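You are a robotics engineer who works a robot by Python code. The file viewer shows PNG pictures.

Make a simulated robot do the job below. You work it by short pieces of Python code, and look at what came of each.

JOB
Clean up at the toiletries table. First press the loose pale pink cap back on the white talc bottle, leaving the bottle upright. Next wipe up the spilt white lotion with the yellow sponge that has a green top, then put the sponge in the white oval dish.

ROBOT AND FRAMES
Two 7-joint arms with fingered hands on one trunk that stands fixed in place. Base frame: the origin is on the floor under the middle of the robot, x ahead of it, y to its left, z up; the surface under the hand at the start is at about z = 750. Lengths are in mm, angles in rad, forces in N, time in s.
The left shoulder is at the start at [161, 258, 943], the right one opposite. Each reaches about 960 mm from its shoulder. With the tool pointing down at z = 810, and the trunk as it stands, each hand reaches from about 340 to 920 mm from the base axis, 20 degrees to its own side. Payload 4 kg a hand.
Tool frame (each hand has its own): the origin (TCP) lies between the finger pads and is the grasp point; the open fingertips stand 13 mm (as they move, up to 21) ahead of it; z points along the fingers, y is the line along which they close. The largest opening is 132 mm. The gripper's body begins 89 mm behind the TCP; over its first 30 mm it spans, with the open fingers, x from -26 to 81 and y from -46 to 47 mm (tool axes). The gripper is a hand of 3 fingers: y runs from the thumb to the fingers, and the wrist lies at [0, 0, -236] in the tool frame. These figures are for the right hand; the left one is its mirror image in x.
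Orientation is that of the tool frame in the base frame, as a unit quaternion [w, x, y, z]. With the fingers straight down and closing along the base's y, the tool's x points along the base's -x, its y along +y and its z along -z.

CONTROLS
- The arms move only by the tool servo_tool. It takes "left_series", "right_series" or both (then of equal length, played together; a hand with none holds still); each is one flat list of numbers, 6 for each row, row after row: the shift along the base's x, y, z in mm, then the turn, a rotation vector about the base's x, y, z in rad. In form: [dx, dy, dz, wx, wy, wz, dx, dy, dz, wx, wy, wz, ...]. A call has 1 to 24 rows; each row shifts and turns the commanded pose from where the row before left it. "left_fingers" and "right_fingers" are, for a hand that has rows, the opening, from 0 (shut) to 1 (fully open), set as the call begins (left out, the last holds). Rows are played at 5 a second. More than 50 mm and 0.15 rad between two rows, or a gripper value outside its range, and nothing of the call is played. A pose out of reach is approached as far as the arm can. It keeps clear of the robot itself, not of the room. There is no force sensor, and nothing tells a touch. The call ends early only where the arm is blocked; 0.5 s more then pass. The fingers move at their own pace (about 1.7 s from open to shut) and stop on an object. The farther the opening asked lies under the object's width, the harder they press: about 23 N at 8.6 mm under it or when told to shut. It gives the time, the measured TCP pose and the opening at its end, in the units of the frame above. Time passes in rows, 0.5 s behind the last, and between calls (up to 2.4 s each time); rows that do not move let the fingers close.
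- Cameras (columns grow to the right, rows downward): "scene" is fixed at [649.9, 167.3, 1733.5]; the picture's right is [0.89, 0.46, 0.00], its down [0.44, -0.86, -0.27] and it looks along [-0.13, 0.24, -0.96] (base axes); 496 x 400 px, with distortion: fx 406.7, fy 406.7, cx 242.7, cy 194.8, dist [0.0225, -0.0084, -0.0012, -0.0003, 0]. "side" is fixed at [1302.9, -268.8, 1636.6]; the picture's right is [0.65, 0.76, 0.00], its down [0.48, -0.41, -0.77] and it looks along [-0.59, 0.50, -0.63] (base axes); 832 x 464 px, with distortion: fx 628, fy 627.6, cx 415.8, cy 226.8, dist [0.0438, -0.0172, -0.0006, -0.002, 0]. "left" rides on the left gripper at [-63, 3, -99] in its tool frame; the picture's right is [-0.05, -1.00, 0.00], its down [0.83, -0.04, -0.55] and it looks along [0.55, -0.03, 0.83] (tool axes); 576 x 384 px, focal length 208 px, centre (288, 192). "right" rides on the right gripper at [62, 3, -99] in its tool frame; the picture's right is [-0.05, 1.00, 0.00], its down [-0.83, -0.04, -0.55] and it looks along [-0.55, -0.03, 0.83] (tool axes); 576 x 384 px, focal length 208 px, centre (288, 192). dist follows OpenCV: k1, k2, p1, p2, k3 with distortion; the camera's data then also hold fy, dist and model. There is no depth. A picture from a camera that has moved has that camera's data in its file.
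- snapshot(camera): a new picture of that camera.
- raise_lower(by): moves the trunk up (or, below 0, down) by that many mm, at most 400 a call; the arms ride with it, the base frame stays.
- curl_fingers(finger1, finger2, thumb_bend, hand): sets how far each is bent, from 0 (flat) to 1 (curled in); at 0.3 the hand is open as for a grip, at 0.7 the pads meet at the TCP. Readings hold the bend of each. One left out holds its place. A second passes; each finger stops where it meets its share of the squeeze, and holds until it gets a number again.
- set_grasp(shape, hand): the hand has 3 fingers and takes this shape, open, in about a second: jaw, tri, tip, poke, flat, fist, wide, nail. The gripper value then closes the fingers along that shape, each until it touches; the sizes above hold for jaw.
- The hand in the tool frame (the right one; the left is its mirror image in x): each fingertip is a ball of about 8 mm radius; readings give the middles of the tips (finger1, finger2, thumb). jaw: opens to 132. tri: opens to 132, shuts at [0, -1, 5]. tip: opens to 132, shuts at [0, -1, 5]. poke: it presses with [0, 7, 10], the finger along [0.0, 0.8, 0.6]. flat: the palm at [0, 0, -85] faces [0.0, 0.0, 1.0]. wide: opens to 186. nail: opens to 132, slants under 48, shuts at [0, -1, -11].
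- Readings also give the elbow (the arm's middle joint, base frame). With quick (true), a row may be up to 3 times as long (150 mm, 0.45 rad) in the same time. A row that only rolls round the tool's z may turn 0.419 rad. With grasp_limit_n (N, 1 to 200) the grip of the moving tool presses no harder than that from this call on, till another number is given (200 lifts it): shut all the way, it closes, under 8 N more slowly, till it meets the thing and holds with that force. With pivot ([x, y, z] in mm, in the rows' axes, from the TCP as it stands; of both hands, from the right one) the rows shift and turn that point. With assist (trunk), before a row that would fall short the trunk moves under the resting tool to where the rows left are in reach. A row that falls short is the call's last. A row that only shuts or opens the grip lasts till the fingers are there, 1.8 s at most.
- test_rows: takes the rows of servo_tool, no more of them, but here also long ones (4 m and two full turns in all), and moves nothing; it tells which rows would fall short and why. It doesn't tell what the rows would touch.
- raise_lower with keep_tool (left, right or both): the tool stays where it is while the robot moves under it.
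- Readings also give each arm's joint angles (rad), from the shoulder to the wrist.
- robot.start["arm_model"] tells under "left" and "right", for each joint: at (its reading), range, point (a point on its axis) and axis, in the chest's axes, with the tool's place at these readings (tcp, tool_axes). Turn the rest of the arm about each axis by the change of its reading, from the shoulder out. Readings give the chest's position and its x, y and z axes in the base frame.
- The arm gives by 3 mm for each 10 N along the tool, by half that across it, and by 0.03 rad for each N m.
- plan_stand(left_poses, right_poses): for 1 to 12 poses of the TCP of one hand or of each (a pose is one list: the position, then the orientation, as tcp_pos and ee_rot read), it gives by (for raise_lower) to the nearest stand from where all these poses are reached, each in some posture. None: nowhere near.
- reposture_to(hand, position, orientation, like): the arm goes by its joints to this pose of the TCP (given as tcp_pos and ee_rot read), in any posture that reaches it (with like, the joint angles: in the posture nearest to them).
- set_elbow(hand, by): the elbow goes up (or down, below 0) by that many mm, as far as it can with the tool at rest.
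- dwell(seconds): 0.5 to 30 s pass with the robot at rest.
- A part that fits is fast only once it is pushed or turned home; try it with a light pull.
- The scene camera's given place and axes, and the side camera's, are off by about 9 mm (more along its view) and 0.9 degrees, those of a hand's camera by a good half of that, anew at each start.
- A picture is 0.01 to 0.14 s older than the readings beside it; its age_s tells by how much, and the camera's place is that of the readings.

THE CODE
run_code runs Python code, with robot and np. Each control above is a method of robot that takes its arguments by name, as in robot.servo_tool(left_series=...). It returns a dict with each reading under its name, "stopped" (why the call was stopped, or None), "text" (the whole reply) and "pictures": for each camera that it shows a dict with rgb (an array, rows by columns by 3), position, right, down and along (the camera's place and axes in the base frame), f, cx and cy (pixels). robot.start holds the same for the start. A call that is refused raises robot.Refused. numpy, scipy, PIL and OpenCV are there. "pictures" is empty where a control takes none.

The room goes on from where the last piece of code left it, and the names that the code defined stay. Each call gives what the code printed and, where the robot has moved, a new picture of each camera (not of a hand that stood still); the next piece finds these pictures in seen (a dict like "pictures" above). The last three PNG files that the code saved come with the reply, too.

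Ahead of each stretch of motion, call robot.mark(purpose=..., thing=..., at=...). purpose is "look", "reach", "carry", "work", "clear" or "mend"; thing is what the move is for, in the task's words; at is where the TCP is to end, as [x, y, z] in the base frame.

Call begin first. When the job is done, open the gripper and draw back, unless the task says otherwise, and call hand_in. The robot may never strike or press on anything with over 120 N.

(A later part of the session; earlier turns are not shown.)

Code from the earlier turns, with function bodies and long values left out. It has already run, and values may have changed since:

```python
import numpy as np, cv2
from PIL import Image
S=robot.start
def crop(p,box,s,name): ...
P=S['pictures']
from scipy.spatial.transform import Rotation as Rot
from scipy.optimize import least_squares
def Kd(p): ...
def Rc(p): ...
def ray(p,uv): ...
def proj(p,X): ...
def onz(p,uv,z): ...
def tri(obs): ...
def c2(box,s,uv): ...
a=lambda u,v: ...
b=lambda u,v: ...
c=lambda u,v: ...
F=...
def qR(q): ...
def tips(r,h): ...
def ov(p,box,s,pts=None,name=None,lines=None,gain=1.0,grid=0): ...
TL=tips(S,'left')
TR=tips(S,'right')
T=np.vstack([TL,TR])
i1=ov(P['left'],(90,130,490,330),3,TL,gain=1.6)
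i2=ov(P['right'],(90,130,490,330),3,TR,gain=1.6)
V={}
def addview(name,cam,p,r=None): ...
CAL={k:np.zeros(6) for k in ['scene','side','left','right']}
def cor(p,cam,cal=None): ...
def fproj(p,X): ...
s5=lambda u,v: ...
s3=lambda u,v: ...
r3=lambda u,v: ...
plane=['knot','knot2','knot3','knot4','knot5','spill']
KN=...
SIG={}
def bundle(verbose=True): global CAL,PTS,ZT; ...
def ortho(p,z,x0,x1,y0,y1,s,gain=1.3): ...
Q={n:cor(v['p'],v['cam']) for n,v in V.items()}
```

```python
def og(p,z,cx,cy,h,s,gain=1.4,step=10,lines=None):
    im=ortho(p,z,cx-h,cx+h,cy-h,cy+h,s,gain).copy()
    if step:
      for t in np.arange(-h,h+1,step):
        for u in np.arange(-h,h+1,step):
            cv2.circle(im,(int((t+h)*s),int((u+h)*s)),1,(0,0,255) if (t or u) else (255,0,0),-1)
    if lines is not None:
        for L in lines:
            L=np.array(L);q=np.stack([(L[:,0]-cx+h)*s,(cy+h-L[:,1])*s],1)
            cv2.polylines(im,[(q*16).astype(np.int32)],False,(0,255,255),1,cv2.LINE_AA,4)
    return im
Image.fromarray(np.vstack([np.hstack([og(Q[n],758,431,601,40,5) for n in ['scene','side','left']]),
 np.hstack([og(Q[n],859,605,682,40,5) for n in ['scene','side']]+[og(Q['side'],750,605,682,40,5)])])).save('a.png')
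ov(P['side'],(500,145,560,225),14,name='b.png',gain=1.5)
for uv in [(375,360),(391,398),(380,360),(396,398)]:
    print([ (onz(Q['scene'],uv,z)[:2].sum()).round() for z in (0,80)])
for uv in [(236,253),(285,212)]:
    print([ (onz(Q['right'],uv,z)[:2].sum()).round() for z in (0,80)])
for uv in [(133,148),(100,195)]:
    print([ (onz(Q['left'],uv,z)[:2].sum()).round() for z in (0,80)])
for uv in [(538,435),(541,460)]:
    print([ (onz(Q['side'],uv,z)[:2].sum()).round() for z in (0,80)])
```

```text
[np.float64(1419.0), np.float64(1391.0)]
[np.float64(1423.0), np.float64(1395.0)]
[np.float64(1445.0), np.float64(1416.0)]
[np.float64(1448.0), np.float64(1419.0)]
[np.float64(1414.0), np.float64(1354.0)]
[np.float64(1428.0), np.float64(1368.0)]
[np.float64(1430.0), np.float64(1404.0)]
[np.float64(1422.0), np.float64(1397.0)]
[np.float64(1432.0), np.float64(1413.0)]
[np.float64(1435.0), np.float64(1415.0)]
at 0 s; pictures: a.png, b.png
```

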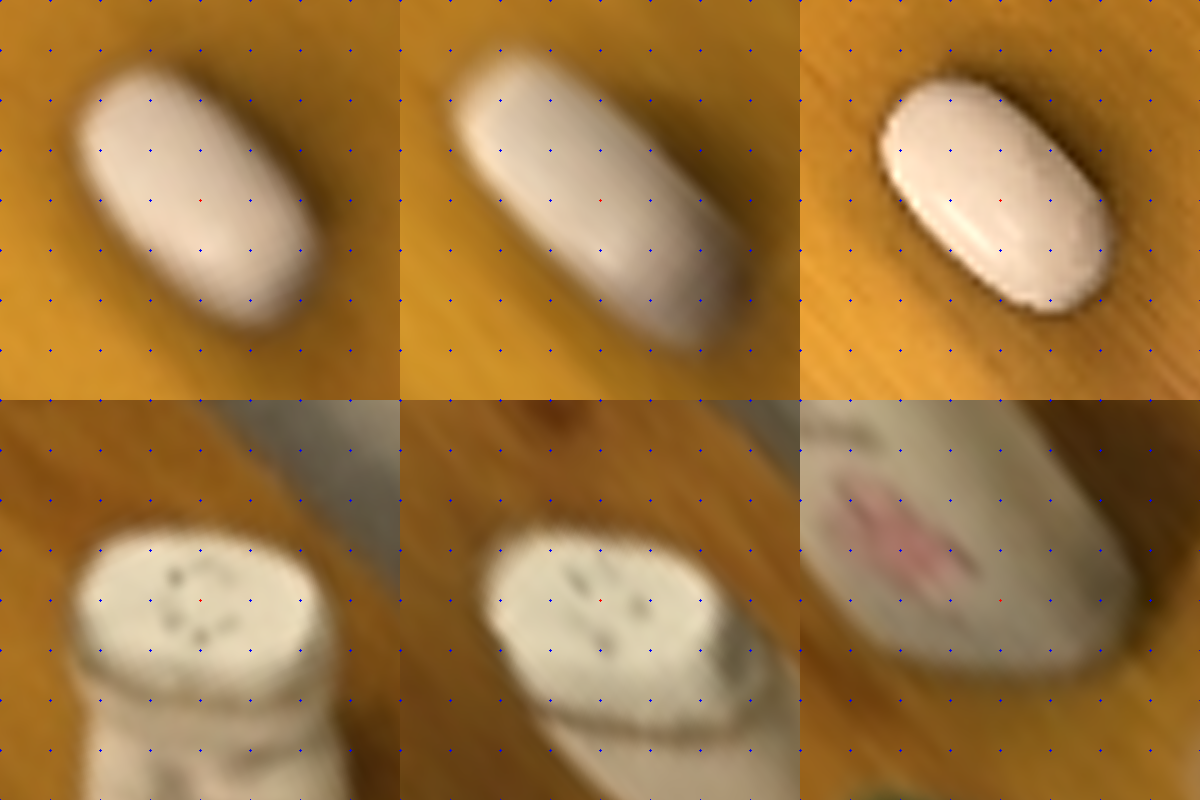

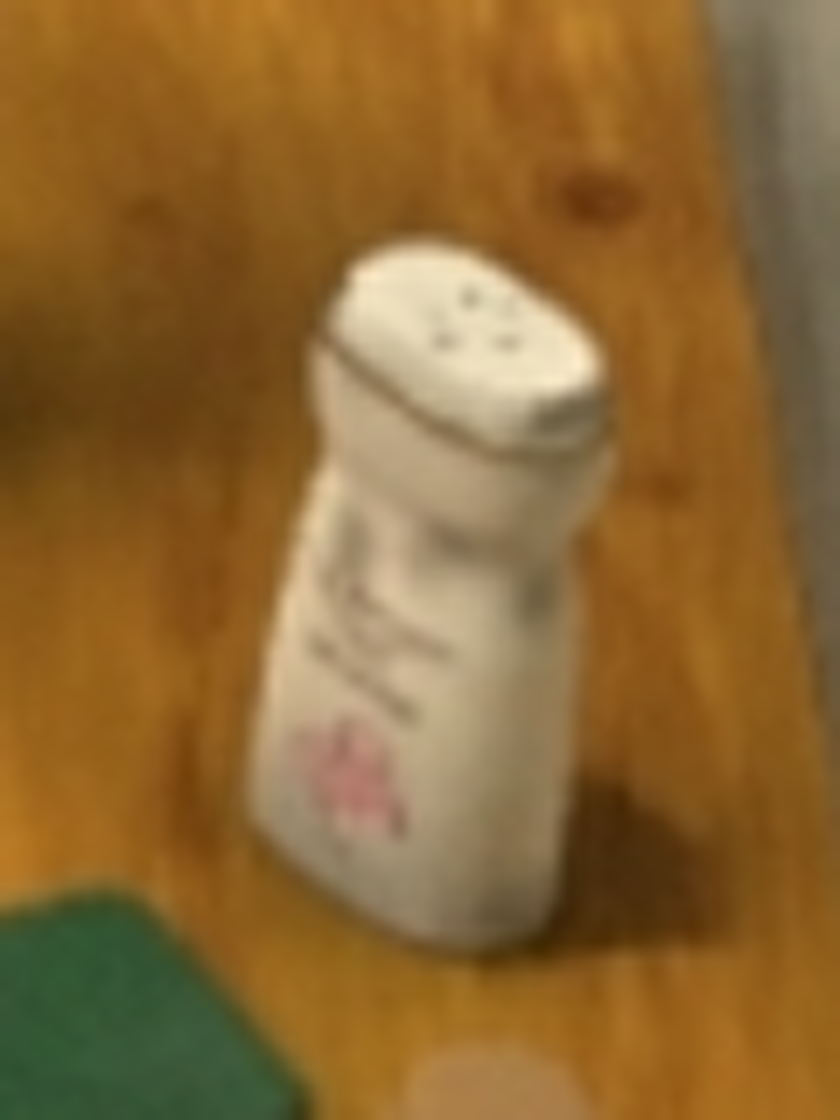

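```python
Image.fromarray(og(Q['scene'],1269,559,80,150,3,gain=1.1,step=25)).save('a.png')
def Rz(d): return Rot.from_euler('z',d,degrees=True).as_matrix()
R0=np.diag([-1.,1,-1])
def Rq(R):
    q=Rot.from_matrix(R).as_quat(); return [q[3],q[0],q[1],q[2]]
def rowsfrom(p0,Ra,wps):
    rows=[];p=np.array(p0,float);R=Ra
    for q,Rb in wps:
        rows+=list(np.array(q,float)-p)+list(Rot.from_matrix(Rb@R.T).as_rotvec());p=np.array(q,float);R=Rb
    return [float(v) for v in rows]
w=[([431,601,860],Rz(-47)@R0),([431,601,762],Rz(-47)@R0),([480,600,910],Rz(-30)@R0),([605,682,900],Rz(-5)@R0),([605,682,860],Rz(-5)@R0),([619,558,900],Rz(-17)@R0),([619,558,768],Rz(-17)@R0),([416,433,790],Rz(-17)@R0),([416,433,768],Rz(-17)@R0),([831,243,850],Rz(-50)@R0),([831,243,780],Rz(-50)@R0)]
r=robot.test_rows(left_series=rowsfrom(S['left_tcp_pos'],qR(S['left_ee_rot']),w));print(r['text'])
```

```text
left hand would fall short: row 10, 11 (row 10: joint 2 at its end (1 is at the shoulder); short by 45.0 mm and 0.052 rad; another posture of the arm reaches the last pose; with assist the robot looks for a place from which the rows are in reach)
left fingertips at the last pose, as now bent (base frame): [[893.0, 280.0, 776.0], [878.0, 298.0, 776.0], [771.0, 193.0, 777.0]]
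at 0 s; pictures: scene, side, a.png
```

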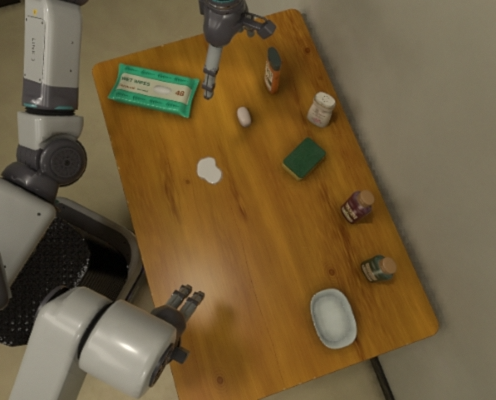

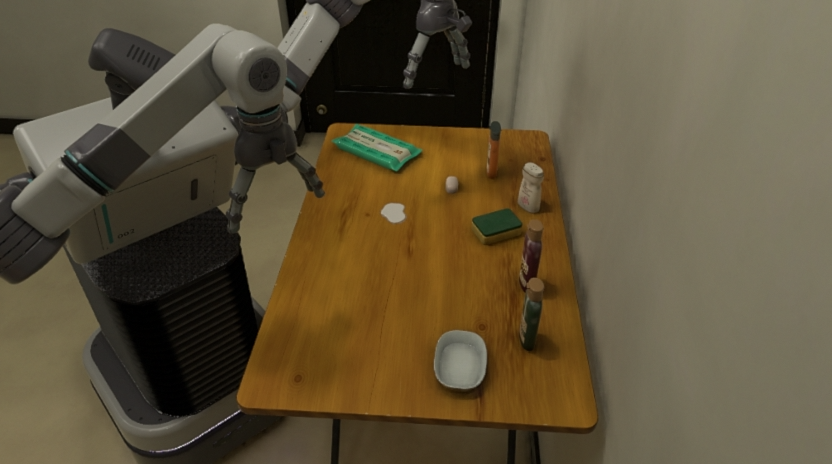

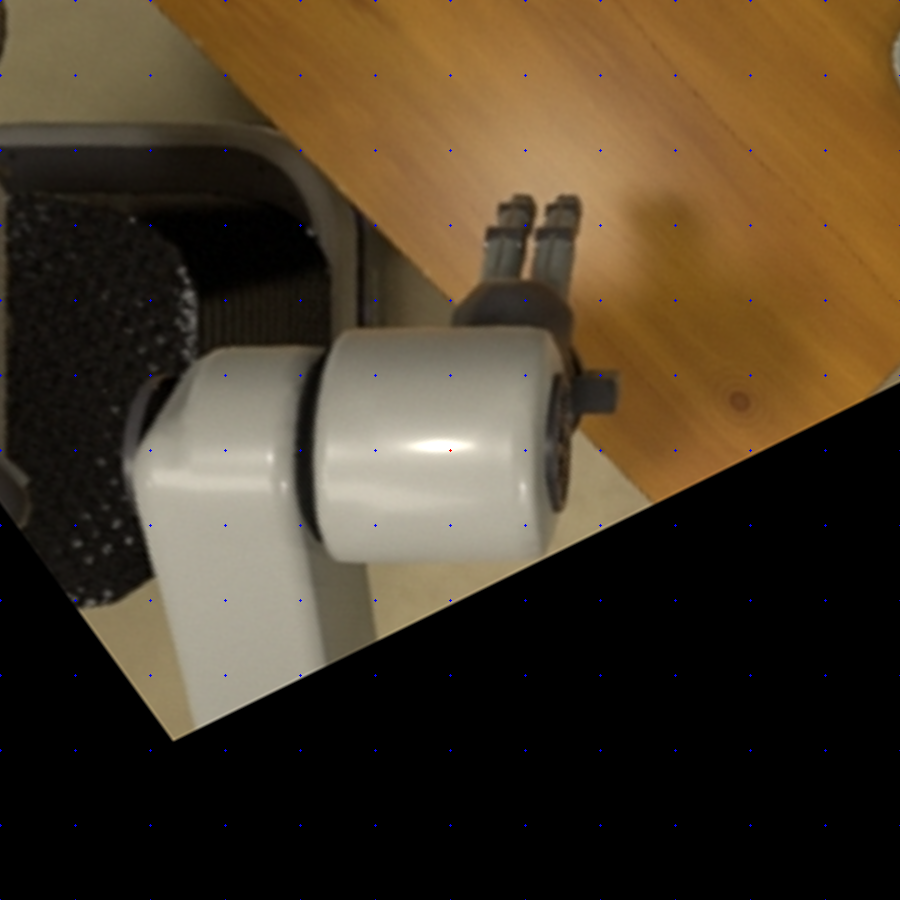

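```python
AM=S['arm_model']['left']
def fk(q,r=S,AM=AM):
    C=np.array(r['chest axes']).T; c0=np.array(r['chest position'])
    R=np.eye(3);t=np.zeros(3);pts=[];axs=[]
    for i in range(7):
        p=np.array(AM['point'][i]);ax=np.array(AM['axis'][i]);ax=ax/np.linalg.norm(ax)
        pts.append(c0+C@(R@p+t));axs.append(C@R@ax)
        Ri=Rot.from_rotvec(ax*(q[i]-AM['at'][i])).as_matrix()
        t=t+R@(p-Ri@p);R=R@Ri
    return c0+C@(R@np.array(AM['tcp'])+t),C@R@np.array(AM['tool_axes']).T,np.array(pts),np.array(axs)
np.set_printoptions(precision=2,suppress=True,linewidth=160)
print(fk(S['left_joint angles'])[:3])
lo,hi=np.array(AM['range']).T
def ik(p,R,q0,r=S,w=0.5):
    def f(q):
        a_,B,_,_=fk(q,r); return np.r_[a_-p,300*Rot.from_matrix(B@R.T).as_rotvec(),w*(q-q0)]
    s=least_squares(f,np.clip(q0,lo+.02,hi-.02),bounds=(lo,hi)); return s.x,np.linalg.norm(s.fun[:6])
q=np.array(S['left_joint angles']);p=np.array(S['left_tcp_pos']);R=R0
for pp,RR in w:
    for t in np.linspace(0,1,6)[1:]:
        q,e=ik(p+(np.array(pp)-p)*t,Rot.from_rotvec(Rot.from_matrix(RR@R.T).as_rotvec()*t).as_matrix()@R,q)
    p=np.array(pp,float);R=RR
    print(pp,q,round(e,1),fk(q)[2][3])
rng=np.random.default_rng(0)
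for pp,RR in [w[0],w[4],w[8],w[10]]:
    print(pp);L=[]
    for i in range(25):
        q,e=ik(np.array(pp,float),RR,rng.uniform(lo,hi))
        if e<1: L.append(np.r_[q,fk(q)[2][3]])
    L=np.array(L);print(L[np.argsort(L[:,0])])
```

```text
(array([ 416.05,  547.89, 1068.21]), array([[-1.  , -0.  ,  0.01],
       [-0.  ,  1.  ,  0.  ],
       [-0.01,  0.  , -1.  ]]), array([[ 161.67,  185.06,  942.71],
       [ 161.72,  258.56,  942.62],
       [ 130.09,  340.59,  994.12],
       [  84.88,  534.9 , 1127.21],
       [ 179.49,  576.67, 1194.31],
       [ 414.79,  547.37, 1304.53],
       [ 415.04,  547.48, 1249.5 ]]))
[431, 601, 860] [ 1.39  2.08 -0.81  1.75 -1.24  1.67 -2.58] 0.0 [  61.38  566.82 1048.68]
[431, 601, 762] [ 1.4   2.07 -1.04  1.83 -1.3   1.43 -2.57] 0.0 [  60.64  569.15 1040.92]
[480, 600, 910] [ 1.17  1.89 -0.42  1.57 -1.32  1.86 -2.23] 0.0 [ 123.43  584.93 1034.04]
[605, 682, 900] [ 0.09  2.1   0.16  0.94 -1.02  1.64 -2.12] 0.0 [ 257.11  549.69 1092.49]
[605, 682, 860] [ 0.09  2.05  0.14  1.   -1.05  1.58 -2.1 ] 0.0 [ 251.83  558.11 1078.52]
[619, 558, 900] [ 0.18  2.12  0.21  1.28 -1.03  1.6  -2.01] 0.0 [ 245.48  543.97 1109.49]
[619, 558, 768] [ 0.07  2.01  0.15  1.41 -1.12  1.36 -1.95] 0.0 [ 249.79  563.73 1066.87]
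[416, 433, 790] [ 1.07  2.28 -0.67  2.25 -1.08  1.26 -1.7 ] 0.0 [  68.51  529.66 1127.44]
[416, 433, 768] [ 1.04  2.26 -0.71  2.26 -1.13  1.21 -1.68] 0.0 [  75.97  534.34 1124.1 ]
[831, 243, 850] [-0.87  2.57  1.55  0.91 -1.48  1.68 -2.1 ] 36.7 [ 456.59  417.14 1007.17]
[831, 243, 780] [-0.98  2.57  1.56  0.92 -1.52  1.61 -2.09] 28.5 [461.7  417.14 976.12]
[431, 601, 860]
[[  -0.91    1.28    1.83    1.74   -1.55    2.01   -2.52   92.17  592.49  938.32]
 [  -0.87    1.25    1.83    2.11    1.76   -2.01    1.     82.52  590.24  933.57]
 [  -0.87    1.25    1.83    2.11    1.76   -2.01    1.     82.52  590.24  933.56]
 [   1.3     2.17   -0.66    2.1     2.03   -1.58    0.86   50.43  550.04 1080.45]
 [   1.41    2.07   -0.81    1.75   -1.25    1.68   -2.58   61.72  568.04 1045.42]
 [   1.68    2.     -0.87    2.1     1.89   -1.79    0.95   58.05  577.39 1005.43]
 [   1.91    1.91   -1.08    1.74   -1.46    1.91   -2.52   79.33  588.44  969.68]
 [   1.98   -0.08    1.1     2.11    1.38    2.01    1.83  502.72  260.06  933.43]
 [   1.98   -0.08    1.1     2.11    1.38    2.01    1.83  502.72  260.06  933.44]
 [   2.     -0.05    1.13    1.74   -1.59   -2.01   -0.93  502.64  269.8   938.3 ]
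 [   2.31   -0.16    1.41    1.75   -1.86   -1.71   -0.88  489.53  236.69 1034.53]
 [   2.94   -0.13    1.99    1.81   -2.43   -1.23   -0.57  385.51  242.56 1199.7 ]
 [   2.97   -0.15    1.75    2.06    0.73    1.2     2.24  374.21  239.43 1208.91]]
[605, 682, 860]
[[  -1.15    1.79    2.05    1.38    1.47   -1.98    1.48  262.3   584.33  951.02]
 [  -0.31    1.84    0.96    0.98   -1.5     1.8    -2.04  255.9   579.34 1010.06]
 [   0.02    2.57   -0.32    1.24    2.79   -1.27    1.02  312.67  451.78 1179.66]
 [   0.13    2.37   -0.12    1.3     2.47   -1.34    1.2   275.33  497.38 1157.96]
 [   0.16    2.26   -0.01    1.32    2.31   -1.41    1.28  259.11  521.44 1136.87]
 [   1.88    1.34   -0.94    1.38    1.43   -2.01    1.48  266.17  583.28  942.91]
 [   1.88    1.34   -0.95    1.38    1.43   -2.01    1.48  266.17  583.27  942.94]
 [   1.94    1.3    -0.9     0.99   -1.93    2.01   -2.06  276.51  579.71  948.87]
 [   1.94    1.3    -0.9     0.99   -1.93    2.01   -2.06  276.52  579.7   948.88]
 [   1.94    1.3    -0.9     0.99   -1.93    2.01   -2.06  276.52  579.7   948.88]
 [   2.      1.36   -1.1     1.38    1.47   -1.98    1.48  262.06  584.45  951.51]
 [   2.02    0.22    1.02    0.99   -1.22   -2.01    0.36  487.81  358.52  948.88]
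 [   2.13    0.17    1.21    0.98   -1.44   -1.9     0.34  489.39  346.02  979.48]
 [   2.33    1.38   -1.51    1.38    1.56   -1.91    1.49  253.96  585.7   971.36]
 [   2.55    1.33   -1.77    0.98   -1.64    1.87   -2.04  261.03  581.54  989.34]
 [   2.84    1.35   -2.12    1.38    1.69   -1.82    1.48  244.88  583.9  1002.63]]
[416, 433, 768]
[[ -0.48   1.23   1.25   2.24  -1.56   1.89  -1.51  97.37 588.67 885.68]
 [ -0.32   1.21   1.13   2.24  -1.6    1.95  -1.51 103.38 586.21 867.82]
 [  1.82   1.93  -1.2    2.24  -1.41   1.64  -1.53  76.58 587.29 974.73]
 [  1.86   1.92  -1.24   2.24  -1.42   1.65  -1.53  77.42 587.99 969.29]]
[831, 243, 780]
[[   1.78    0.3    -0.79    1.07    0.96   -2.01    1.22  486.66  337.69  875.47]
 [   1.79   -0.3     0.41    0.78   -0.53   -2.01    0.63  485.96  170.51  883.68]
 [   1.79    0.25   -0.42    0.78   -2.61    2.01   -2.33  489.71  331.42  883.66]
 [   1.83   -0.35    0.57    0.76   -0.69   -1.96    0.59  484.74  159.28  896.12]
 [   1.83   -0.4     0.91    1.09    2.05    1.95   -2.97  480.45  148.8   890.42]
 [   1.9    -0.4     0.81    0.73   -0.92   -1.9     0.54  482.85  146.83  915.15]
 [   2.06    0.42   -1.3     0.69   -1.78    1.75   -2.19  484.21  369.1   954.79]
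 [   2.21    0.43   -1.72    0.69   -1.42    1.63   -2.19  480.51  370.76  989.07]
 [   2.25    0.42   -1.82    0.69   -1.33    1.6    -2.19  479.55  369.84  997.17]
 [   2.37    0.38   -2.17    0.72   -1.02    1.5    -2.22  475.75  361.95 1026.76]
 [   2.43   -0.4     2.34    0.73   -2.26   -1.46    0.55  469.1   146.58 1039.42]
 [   2.43   -0.4     2.34    0.73   -2.26   -1.45    0.55  469.09  146.58 1039.44]
 [   2.44    0.34   -2.4     0.74   -0.81    1.43   -2.26  473.07  352.52 1045.68]
 [   2.49    0.3    -2.57    0.76   -0.65    1.39   -2.3   470.98  342.94 1059.37]
 [   2.49    0.3    -2.57    0.76   -0.65    1.39   -2.3   470.97  342.94 1059.37]
 [   2.49    0.3    -2.57    0.76   -0.65    1.39   -2.3   470.97  342.94 1059.37]]
at 0 s; pictures: none, as the robot has not moved
```

```python
from scipy.interpolate import PchipInterpolator
CUR=dict(p=np.array(S['left_tcp_pos'],float),R=R0.copy())
LAST=S
def plan(wps,step=40,astep=0.12,n=None,ease=True):
    ps=[CUR['p']]+[np.array(w_[0],float) for w_ in wps]
    rv=[np.zeros(3)]+[Rot.from_matrix(w_[1]@CUR['R'].T).as_rotvec() for w_ in wps]
    Y=np.hstack([ps,rv]);d=np.diff(Y,axis=0)
    L=np.maximum(np.linalg.norm(d[:,:3],axis=1)/step,np.linalg.norm(d[:,3:],axis=1)/astep)
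    s=np.r_[0,np.cumsum(np.maximum(L,1e-6))]
    f=PchipInterpolator(s,Y)
    ss=np.linspace(0,s[-1],400);YY=f(ss);dd=np.diff(YY,axis=0)
    u=np.r_[0,np.cumsum(np.maximum(np.maximum(np.linalg.norm(dd[:,:3],axis=1)/step,np.linalg.norm(dd[:,3:],axis=1)/astep),1e-9))]
    if n is None: n=int(np.ceil(u[-1]+(1 if ease and u[-1]>1 else 0)))
    wgt=np.ones(n)
    if ease and n>=3: wgt[0]=wgt[-1]=.5
    t=np.cumsum(wgt)/wgt.sum()*u[-1]
    Z=f(np.interp(t,u,ss))
    return [(z[:3],Rot.from_rotvec(z[3:]).as_matrix()@CUR['R']) for z in Z]
def yawof(R): return np.degrees(np.arctan2(-R[1,0],-R[0,0]))
def report(r):
    R=qR(r['left_ee_rot'])
    print('stopped',r['stopped'],'tcp',r['left_tcp_pos'],'cmd',CUR['p'],'yaw %.2f'%yawof(R),'zax',R[:,2].round(3).tolist(),'w',r['left_gripper_width'])
    print('q',r['left_joint angles'],'elbow',r['left_elbow'],'tips',r['left_fingertips'],'chest',r['chest position'])
def play(pts,**kw):
    global LAST
    r=robot.servo_tool(left_series=rowsfrom(CUR['p'],CUR['R'],pts),**kw)
    CUR['p']=np.array(pts[-1][0],float);CUR['R']=pts[-1][1];LAST=r;report(r);return r
def go(wps,step=40,astep=.12,n=None,ease=True,**kw): return play(plan(wps,step,astep,n,ease),**kw)
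robot.mark(purpose='reach',thing='pale pink cap',at=[431,601,764])
r=go([([429,592,930],Rz(-38)@R0),([431,601,830],Rz(-47)@R0)],left_fingers=0.45)
print(r['text']); print(r['pictures'].keys())
```

```text
stopped None tcp [428.7, 599.4, 830.8] cmd [431. 601. 830.] yaw -46.77 zax [-0.003, -0.003, -1.0] w 58.3
q [1.314, 2.152, -0.857, 1.806, -1.187, 1.539, -2.597] elbow [51.6, 553.9, 1070.5] tips [[-11.6, 37.4, 5.1], [11.5, 36.8, 5.0], [0.4, -38.3, 4.5]] chest [131.4, 2.7, 959.9]
clock: 3.3
left_tcp_pos: [428.7, 599.4, 830.8]
left_ee_rot: [-0.001, 0.397, 0.918, -0.002]
left_gripper_width: 58.3
left_shape: jaw
left_bend: [0.52, 0.52, 0.52]
left_fingertips: [[-11.6, 37.4, 5.1], [11.5, 36.8, 5.0], [0.4, -38.3, 4.5]]
left_joint angles: [1.314, 2.152, -0.857, 1.806, -1.187, 1.539, -2.597]
left_elbow: [51.6, 553.9, 1070.5]
right_tcp_pos: [559.2, 79.9, 1033.4]
right_ee_rot: [-0.001, 0.0, 1.0, -0.001]
right_gripper_width: 132.1
right_shape: jaw
right_bend: [0.3, 0.3, 0.3]
right_fingertips: [[11.8, 74.0, 4.4], [-11.9, 73.2, 4.5], [-1.0, -74.9, 3.6]]
right_joint angles: [2.498, 0.075, -1.168, 1.464, 2.009, -2.012, 0.01]
right_elbow: [461.4, -255.9, 1098.1]
left joints allow a turn about the tool's z of: [0.349, -5.934]
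trunk travel left (down, up): [-25.0, 437.0]
chest position: [131.4, 2.7, 959.9]
chest axes: [[0.8836, -0.0011, -0.4683], [0.0, 1.0, -0.0024], [0.4683, 0.0021, 0.8836]]
dict_keys([])
at 3 s; pictures: scene, left, side
```

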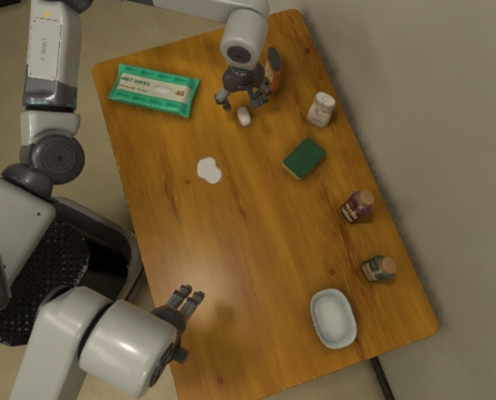

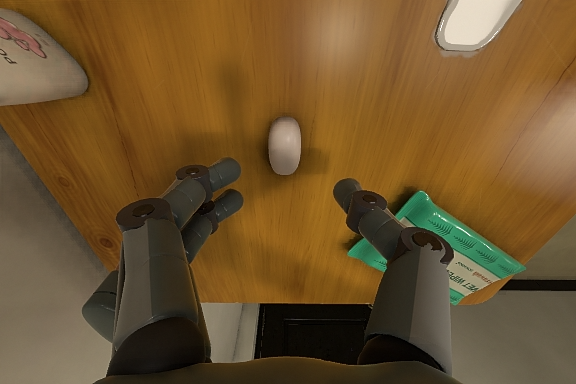

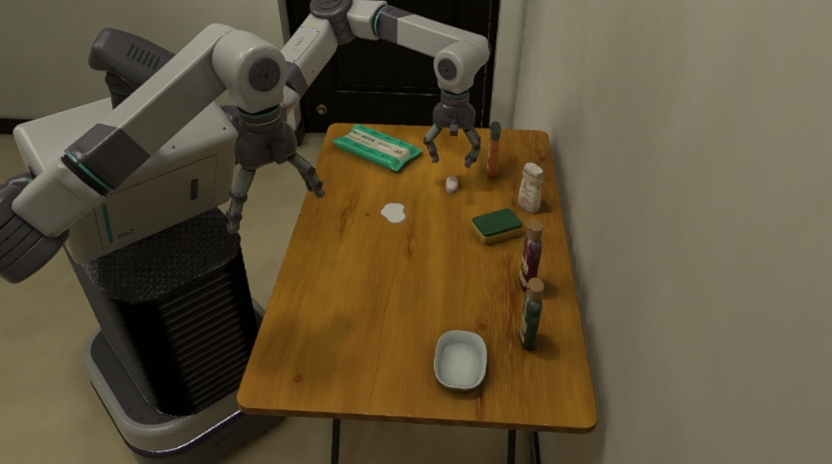

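```python
r1=LAST;P1=dict(seen)
addview('l1','left',P1['left'],r1);addview('sd1','side',P1['side']);addview('sc1','scene',P1['scene'])
print({k:v for k,v in P1['left'].items() if k!='rgb'})
T1=tips(r1,'left')
q1=cor(P1['left'],'left')
ov(q1,(170,90,410,250),5,T1,'a.png',gain=1.4)
ov(q1,(0,0,576,384),2,np.array(list(PTS.values()))[[0,1,5,6,7,15]],'b.png',gain=1.4)
i1=ov(cor(P1['side'],'side'),(415,120,495,200),8,T1,gain=1.6);i2=ov(cor(P1['scene'],'scene'),(205,60,285,140),8,T1,gain=1.6)
Image.fromarray(np.hstack([i1,i2])).save('c.png')
```

```text
{'position': array([473.7, 555.6, 929.3]), 'right': array([-0.69, -0.72,  0.  ]), 'down': array([-0.6 ,  0.58,  0.55]), 'along': array([-0.4 ,  0.38, -0.83]), 'f': 207.5, 'cx': 288.0, 'cy': 192.0, 'age_s': 0.023}
at 3 s; pictures: a.png, b.png, c.png
```

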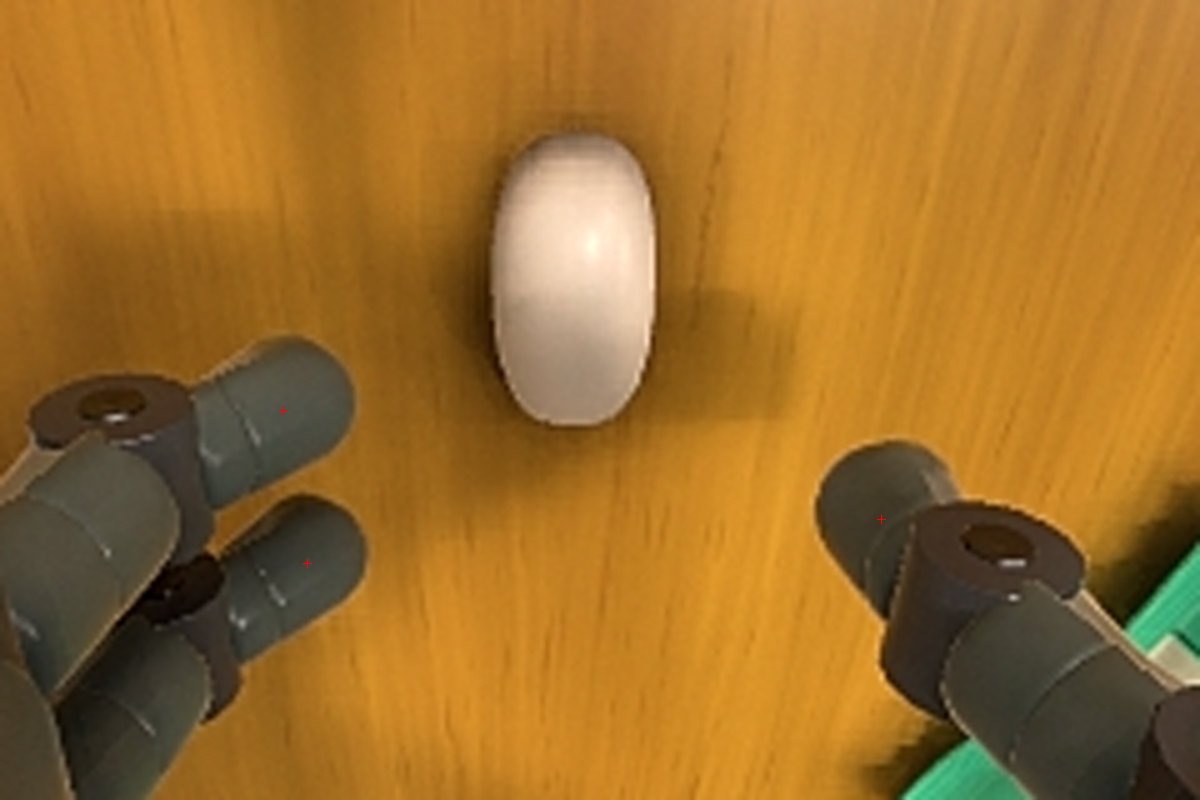

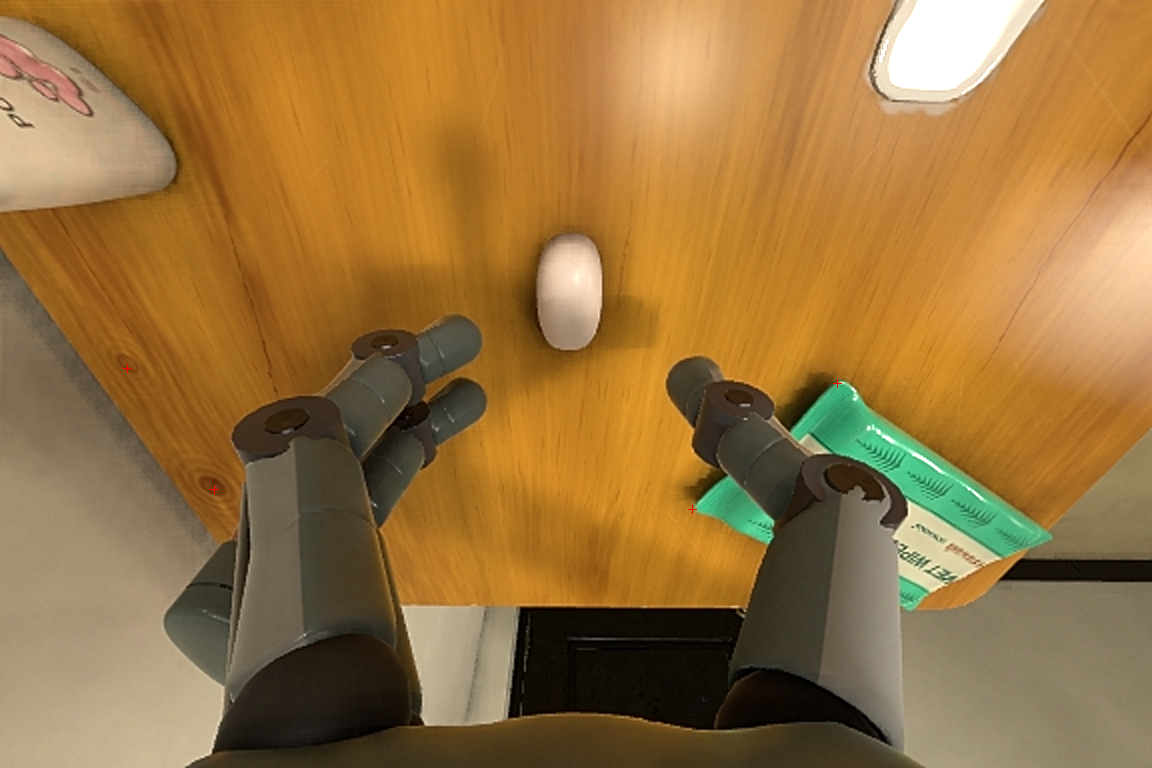

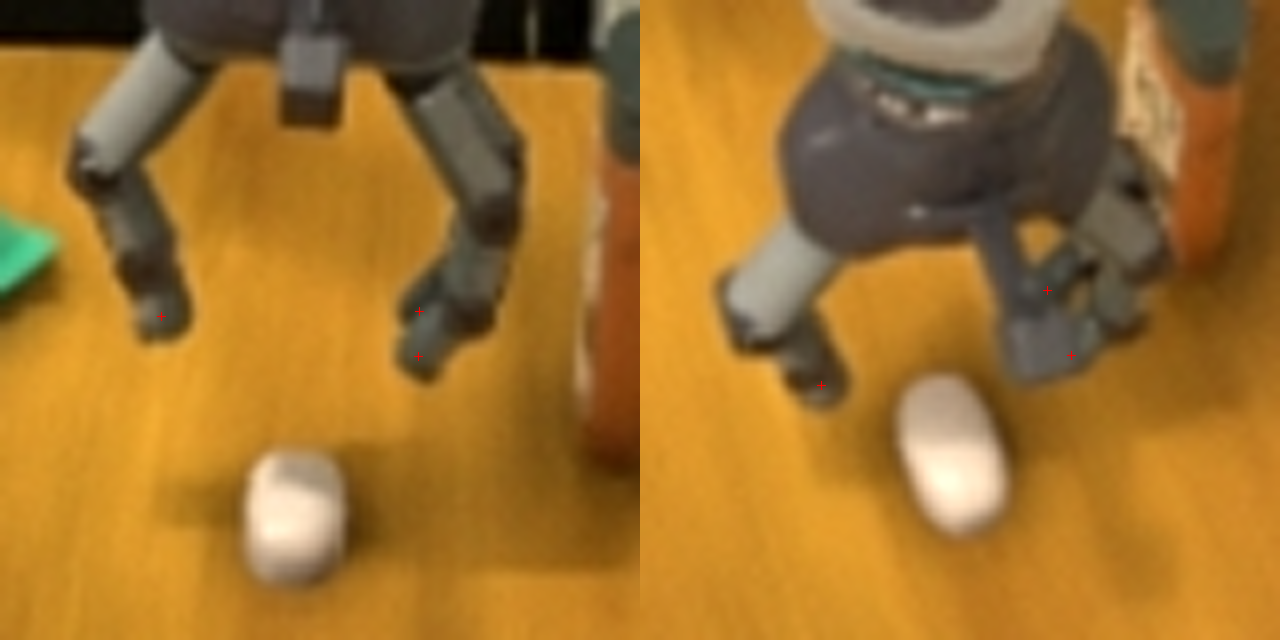

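```python
g=lambda u,v:c2((170,90),5,(u,v)); h2=lambda u,v:c2((0,0),2,(u,v))
KN=[k for k in KN if k[0]!='left']+[('left',TL[0],c2((90,130),3,(226,113)),4),('left',TL[1],c2((90,130),3,(258,206)),4),('left',TL[2],c2((90,130),3,(942,196)),4)]
KN+=[('l1',T1[0],g(288,403),1.2),('l1',T1[1],g(308,554),1.2),('l1',T1[2],g(883,507),1.2),
('sd1',T1[0],c2((415,120),8,(421,354)),.7),('sd1',T1[2],c2((415,120),8,(162,315)),.7),('sc1',T1[2],c2((205,60),8,(822-640,382)),.7)]
F['knot5'].append(('l1',h2(124,364)));F['knot2'].append(('l1',h2(211,486)));F['wipes1'].append(('l1',h2(697,506)));F['wipes2'].append(('l1',h2(843,381)))
bundle()
Q={n:cor(v['p'],v['cam']) for n,v in V.items()}
def outline(p,box,fn,thr,s=4,seed=None):
    im=np.asarray(p['rgb']).astype(np.float32)[box[1]:box[3],box[0]:box[2]]
    im=cv2.resize(im,None,fx=s,fy=s,interpolation=cv2.INTER_CUBIC)
    m=(fn(im)>thr).astype(np.uint8)
    cs,_=cv2.findContours(m,cv2.RETR_EXTERNAL,cv2.CHAIN_APPROX_NONE)
    c_=max(cs,key=cv2.contourArea)[:,0].astype(float)
    return (c_+.5)/s-.5+np.array(box[:2])
br=lambda im:im[...,2]/(im[...,0]+1)
print(br(P1['left']['rgb'].astype(float))[145,262:308].round(2));print(br(P1['left']['rgb'].astype(float))[112:180,285].round(2))
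print(P1['left']['rgb'][145,262:308,2]);print(P1['left']['rgb'][112:180,285,2])
print(P['side']['rgb'][184,440:464,2]);print(P['side']['rgb'][172:198,452,2])
```

```text
scene [-1.15  0.82 14.45] [-0.23 -0.04  0.85]
side [ 1.23 -3.92 -9.7 ] [-0.24  0.25  0.61]
left [ -0.57  -2.39 -12.51] [0.1  0.2  0.26]
right [-0.51 -2.1  -6.51] [-0.02 -0.17 -0.17]
ZT 750.0660889840938
knot [382.01 381.08 750.13]
knot2 [497.   858.58 750.07]
cap [431.41 600.46 758.68]
talctop [605.25 680.96 858.7 ]
orange [454.74 714.54 881.45]
spill [416.3  432.23 750.04]
wipes1 [277.66 639.58 764.14]
wipes2 [305.02 531.69 764.91]
sp1 [603.81 609.89 781.71]
sp2 [662.82 591.7  778.45]
sp3 [633.71 504.99 775.53]
sp4 [575.03 522.26 778.9 ]
purple [774.43 481.92 906.6 ]
knot3 [663.64  13.46 750.09]
knot4 [792.06 335.38 750.  ]
knot5 [563.83 795.36 750.07]
green [868.04 374.72 892.55]
[('tip', 'side', array([-0.99,  0.41])), ('tip', 'right', array([-0.06, -2.61])), ('tip', 'right', array([1.31, 0.08])), ('tip', 'right', array([-0.47,  1.12])), ('tip', 'left', array([-1.41, -3.63])), ('tip', 'left', array([ 0.05, -1.34])), ('tip', 'left', array([ 2.06, -3.65]))]
[0.15 0.12 0.15 0.07 0.12 0.06 0.46 0.6  0.64 0.66 0.69 0.69 0.7  0.71 0.71 0.72 0.73 0.74 0.75 0.75 0.76 0.76 0.76 0.76 0.76 0.76 0.77 0.77 0.76 0.76 0.76
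 0.76 0.76 0.76 0.75 0.74 0.73 0.72 0.7  0.24 0.22 0.19 0.16 0.18 0.17 0.19]
[0.21 0.19 0.24 0.31 0.38 0.55 0.61 0.62 0.64 0.66 0.69 0.69 0.7  0.71 0.72 0.73 0.73 0.74 0.74 0.75 0.76 0.77 0.77 0.77 0.78 0.78 0.78 0.78 0.77 0.77 0.77
 0.77 0.76 0.76 0.76 0.74 0.75 0.74 0.74 0.73 0.73 0.72 0.71 0.72 0.72 0.71 0.7  0.7  0.71 0.71 0.7  0.71 0.72 0.71 0.7  0.7  0.7  0.69 0.68 0.68 0.67 0.66
 0.63 0.18 0.16 0.13 0.09 0.15]
[ 11   8  10   4   7   3  39  66  75  84  96  98 104 108 113 117 120 123 126 129 130 131 132 132 133 134 137 136 135 133 135 136 138 138 134 131 128 123 125
  20  21  19  16  19  18  22]
[ 22  19  24  30  32  51  61  66  78  89 107 108 113 118 119 127 129 130 131 135 137 138 138 142 144 144 146 145 143 140 138 137 134 132 130 125 123 119 115
 113 109 105 100 100  97  93  90  88  87  86  83  82  84  82  81  80  80  80  79  79  77  78  78  13  13  11   8  14]
[ 26  20  19  21  25  52  96 117 122 118 116 111 107 101  94  87  78  65  30  10   9   9  13  18]
[ 24  25  27  37  78 114 116 115 112 113 111 108 107 106 103  94  85  72  56  47  33  22  21  18  16  19]
at 3 s; pictures: none, as the robot has not moved
```

```python
from scipy.spatial import ConvexHull
bl=lambda im:im[...,2]
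O={'l1':outline(Q['l1'],(255,105,315,185),bl,42),'left':outline(Q['left'],(238,70,284,116),bl,55),
'side':outline(Q['side'],(438,170,466,200),bl,58),'scene':outline(Q['scene'],(230,102,258,132),bl,62)}
th=np.linspace(0,2*np.pi,72,endpoint=False)
def se(A,B,n): 
    return np.stack([A*np.sign(np.cos(th))*np.abs(np.cos(th))**(2/n),B*np.sign(np.sin(th))*np.abs(np.sin(th))**(2/n)],1)
def capm(A,B,H,n,m):
    L=[]
    for ph in np.linspace(0,np.pi/2-.02,14):
        k=np.cos(ph)**(2/m);z=H*np.sin(ph)**(2/m)
        L.append(np.c_[se(A*k,B*k,n),np.full(72,z)])
    return np.vstack(L)
def hulld(uv,pts):
    E=ConvexHull(uv).equations; return (pts@E[:,:2].T+E[:,2]).max(1)
def capres(x):
    X=capm(*x[3:8])@Rz(x[2]).T+[x[0],x[1],ZT];r=[]
    for i,(n,o) in enumerate(O.items()):
        off=np.zeros(2) if i==0 else x[8+2*(i-1):10+2*(i-1)]
        oo=o[np.linspace(0,len(o)-1,60).astype(int)]
        r+=list((hulld(fproj(Q[n],X)+off,oo)-x[14])*(1 if i==0 else .7))
    r+=list(x[8:14]*1.5)+[x[14]*3]
    return np.array(r)
s=least_squares(capres,[431,600,-47,26,15,18,2.6,3]+[0]*7,loss='soft_l1',f_scale=.5);print(s.x,np.std(s.fun));CAP=s.x[:8]
```

```text
code11:12: RuntimeWarning: divide by zero encountered in scalar power
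  k=np.cos(ph)**(2/m);z=H*np.sin(ph)**(2/m)
code11:18: RuntimeWarning: invalid value encountered in matmul
  X=capm(*x[3:8])@Rz(x[2]).T+[x[0],x[1],ZT];r=[]
Traceback (most recent call last):
  File "code11", line 25, in <module>
    s=least_squares(capres,[431,600,-47,26,15,18,2.6,3]+[0]*7,loss='soft_l1',f_scale=.5);print(s.x,np.std(s.fun));CAP=s.x[:8]
  File "code11", line 22, in capres
    r+=list((hulld(fproj(Q[n],X)+off,oo)-x[14])*(1 if i==0 else .7))
             ~~~~~^^^^^^^^^^^^^^^^^^^^^^
  File "code11", line 16, in hulld
    E=ConvexHull(uv).equations; return (pts@E[:,:2].T+E[:,2]).max(1)
      ~~~~~~~~~~^^^^
ValueError: Points cannot contain NaN
at 3 s; pictures: none, as the robot has not moved
```

```python
s=least_squares(capres,[431,600,-47,26,15,18,2.6,3]+[0]*7,bounds=([400,570,-90,15,10,8,2,1.5]+[-3]*7,[460,630,0,35,25,35,5,10]+[3]*7),loss='soft_l1',f_scale=.5);print(s.x,np.std(s.fun));CAP=s.x[:8]
X=capm(*CAP[3:8])@Rz(CAP[2]).T+[CAP[0],CAP[1],ZT]
ims=[]
for n,box,sc in [('l1',(245,105,325,185),6),('left',(238,70,286,118),10),('side',(437,170,467,200),16),('scene',(229,102,259,132),16)]:
    uv=fproj(Q[n],X);hh=ConvexHull(uv).vertices
    ims.append(ov(Q[n],box,sc,lines=[X[np.r_[hh,hh[0]]],X[:72]],gain=1.4))
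Image.fromarray(np.vstack([np.hstack(ims[:2]),np.hstack(ims[2:])])).save('a.png')
```

```text
[429.37 601.58 -46.29  27.58  15.59  12.96   2.52   4.24  -0.01   0.02  -0.17  -1.75  -0.03  -0.52  -0.49] 0.2919930150664808
at 3 s; pictures: a.png
```

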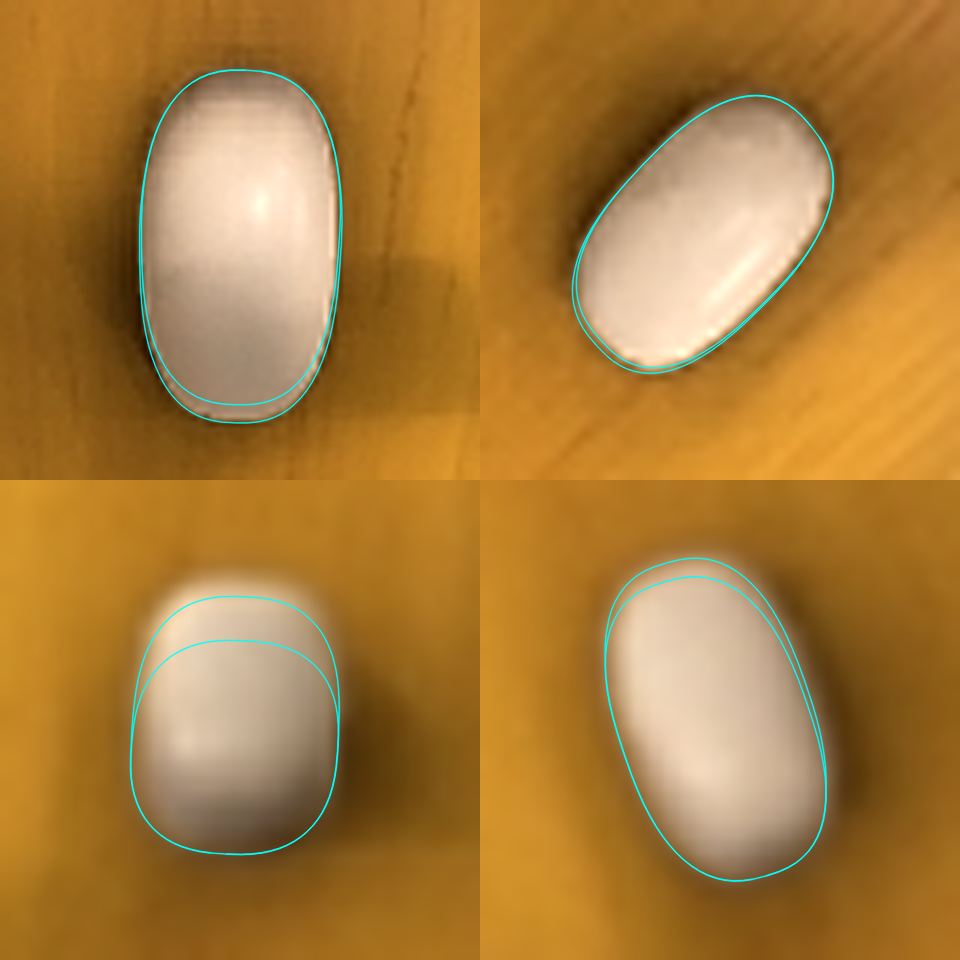

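```python
def off(): return CUR['p']-np.array(LAST['left_tcp_pos'])
r=go([(np.array([429.7,601.3,764.5])+off(),Rz(-46.5)@R0)],step=22)
```

```text
stopped None tcp [432.1, 599.7, 764.0] cmd [432.  602.9 763.7] yaw -46.52 zax [0.004, -0.002, -1.0] w 58.5
q [1.304, 2.129, -0.998, 1.85, -1.236, 1.379, -2.581] elbow [58.6, 562.1, 1064.2] tips [[-11.6, 37.4, 5.1], [11.5, 36.8, 5.0], [0.4, -38.3, 4.5]] chest [131.3, 2.4, 960.0]
at 5 s; pictures: scene, left, side
```

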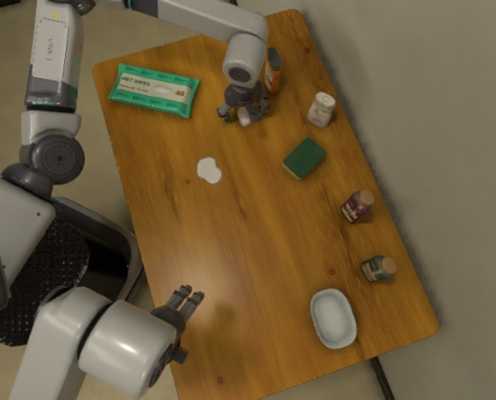

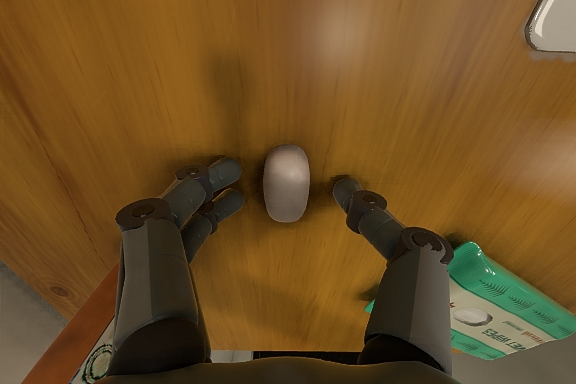

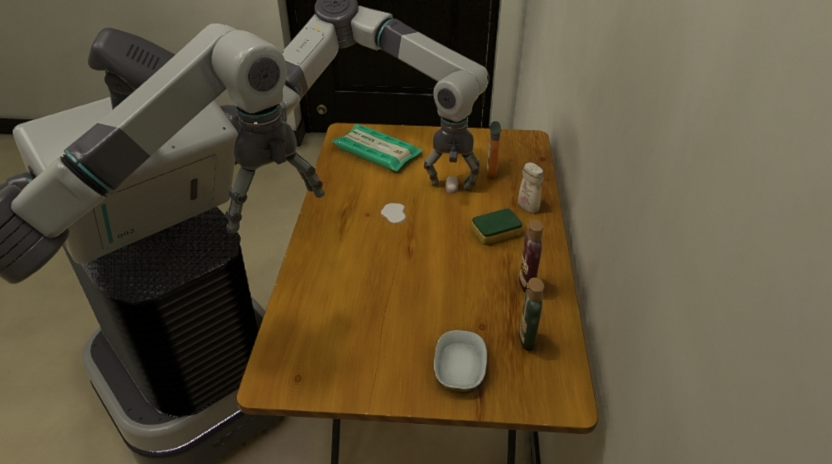

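```python
r2=LAST;P2=dict(seen)
addview('l2','left',P2['left'],r2);Q['l2']=cor(P2['left'],'left')
print(P2['left']['rgb'][180,258:316,2]);print(P2['left']['rgb'][138:228,287,2])
O2={'l2':outline(Q['l2'],(255,138,318,230),bl,30)};O2.update(O)
def capres2(x):
    X=capm(*x[3:8])@Rz(x[2]).T+[x[0],x[1],ZT];r=[]
    for i,(n,o) in enumerate(O2.items()):
        of=np.zeros(2) if i==0 else x[8+2*(i-1):10+2*(i-1)]
        oo=o[np.linspace(0,len(o)-1,60).astype(int)]
        r+=list((hulld(fproj(Q[n],X)+of,oo)-x[16])*(1 if i<2 else .6))
    r+=list(x[8:16]*1.5)+[x[16]*5]
    return np.array(r)
s=least_squares(capres2,[431,600,-47,26,15,18,2.6,3]+[0]*9,bounds=([400,570,-90,15,10,8,2,1.5]+[-4]*9,[460,630,0,35,25,35,5,10]+[4]*9),loss='soft_l1',f_scale=.5);print(s.x,np.std(s.fun));CAP=s.x[:8]
X=capm(*CAP[3:8])@Rz(CAP[2]).T+[CAP[0],CAP[1],ZT]
uv=fproj(Q['l2'],X);hh=ConvexHull(uv).vertices
ov(Q['l2'],(190,120,390,250),6,tips(r2,'left'),'a.png',lines=[X[np.r_[hh,hh[0]]],X[:72]],gain=2)
print('cap in tool',(np.array([CAP[0],CAP[1],ZT])-r2['left_tcp_pos'])@qR(r2['left_ee_rot']))
ov(cor(P2['side'],'side'),(415,140,495,205),14,tips(r2,'left'),'b.png',gain=1.8);
```

```text
[  0   0   2   4   0  42  40  42  45  51  54  59  63  67  71  75  77  80  82  85  88  90  92  94  95  97  96  98 101 103 107 107 111 111 112 114 114 117 117
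 115 115 114 116 115 111 106 101  97  95  90  91  76   8  10   8   8   9   9]
[ 19  20  17  15  19  27  27  38  49  49  56  61  65  78  81  88  90 100 105 108 108 114 115 119 122 122 123 124 124 127 129 129 132 130 130 127 126 124 120
 118 113 111 103 101  96  95  93  90  88  86  85  86  82  81  82  81  80  79  77  76  76  76  76  75  74  74  75  73  73  72  70  69  67  68  68  69  70  69
  70  70  69  69  68  71  40  12  12  11  10  13]
[429.54 602.53 -46.3   27.26  15.54  20.     2.55   3.2    0.85  -1.15   0.49   0.09  -0.47  -0.82  -0.23  -0.09  -0.53] 0.33497543418533277
cap in tool [ 3.86  0.07 13.92]
at 5 s; pictures: a.png, b.png
```

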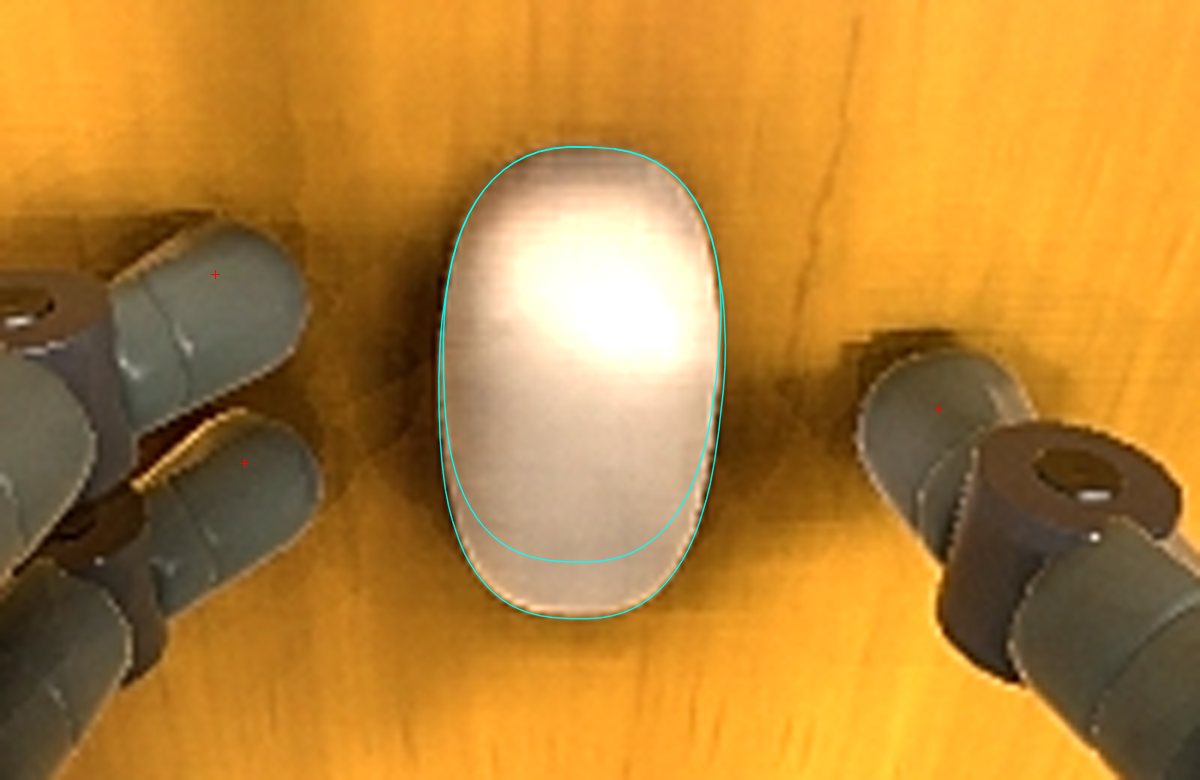

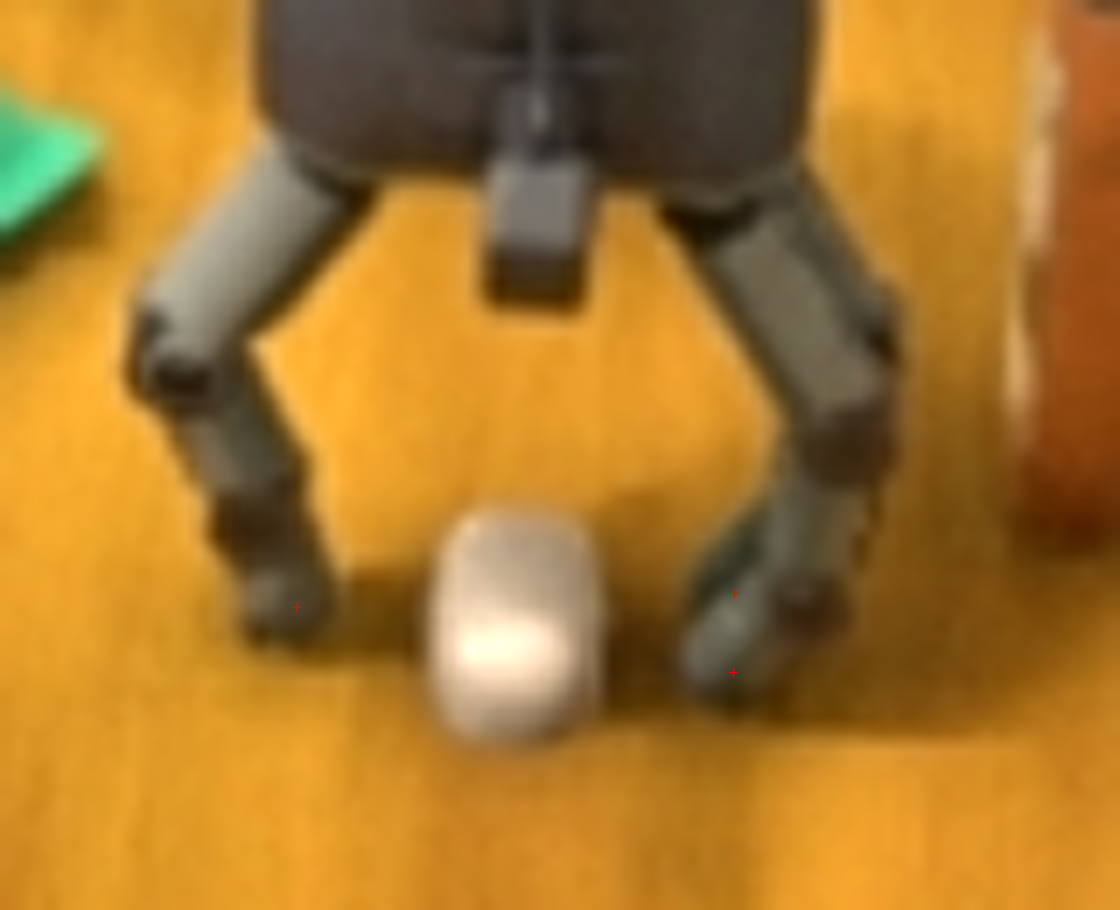

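```python
def camtool(p,r):
    R=qR(r['left_ee_rot']);return R.T@(np.array(p['position'])-r['left_tcp_pos']),R.T@Rc(p)
for p_,r_ in [(P['left'],S),(P1['left'],r1),(P2['left'],r2)]:
    t_,R_=camtool(p_,r_);print(t_,Rot.from_matrix(R_).as_rotvec(degrees=True))
sn=robot.snapshot(camera='left');print(sn['text']);print(sn['pictures']['left']['position'],P2['left']['position'])
print(camtool(sn['pictures']['left'],sn)[0]) if 'left_tcp_pos' in sn else None
```

```text
[-60.9    2.7  -98.13] [-25.94  27.07 -90.05]
[-62.71   2.35 -98.53] [-25.9   27.13 -89.91]
[-60.57   2.46 -98.77] [-25.94  27.51 -90.11]
taken
[475.2 557.6 863. ] [475.2 557.6 863. ]
at 5 s; pictures: none, as the robot has not moved
```

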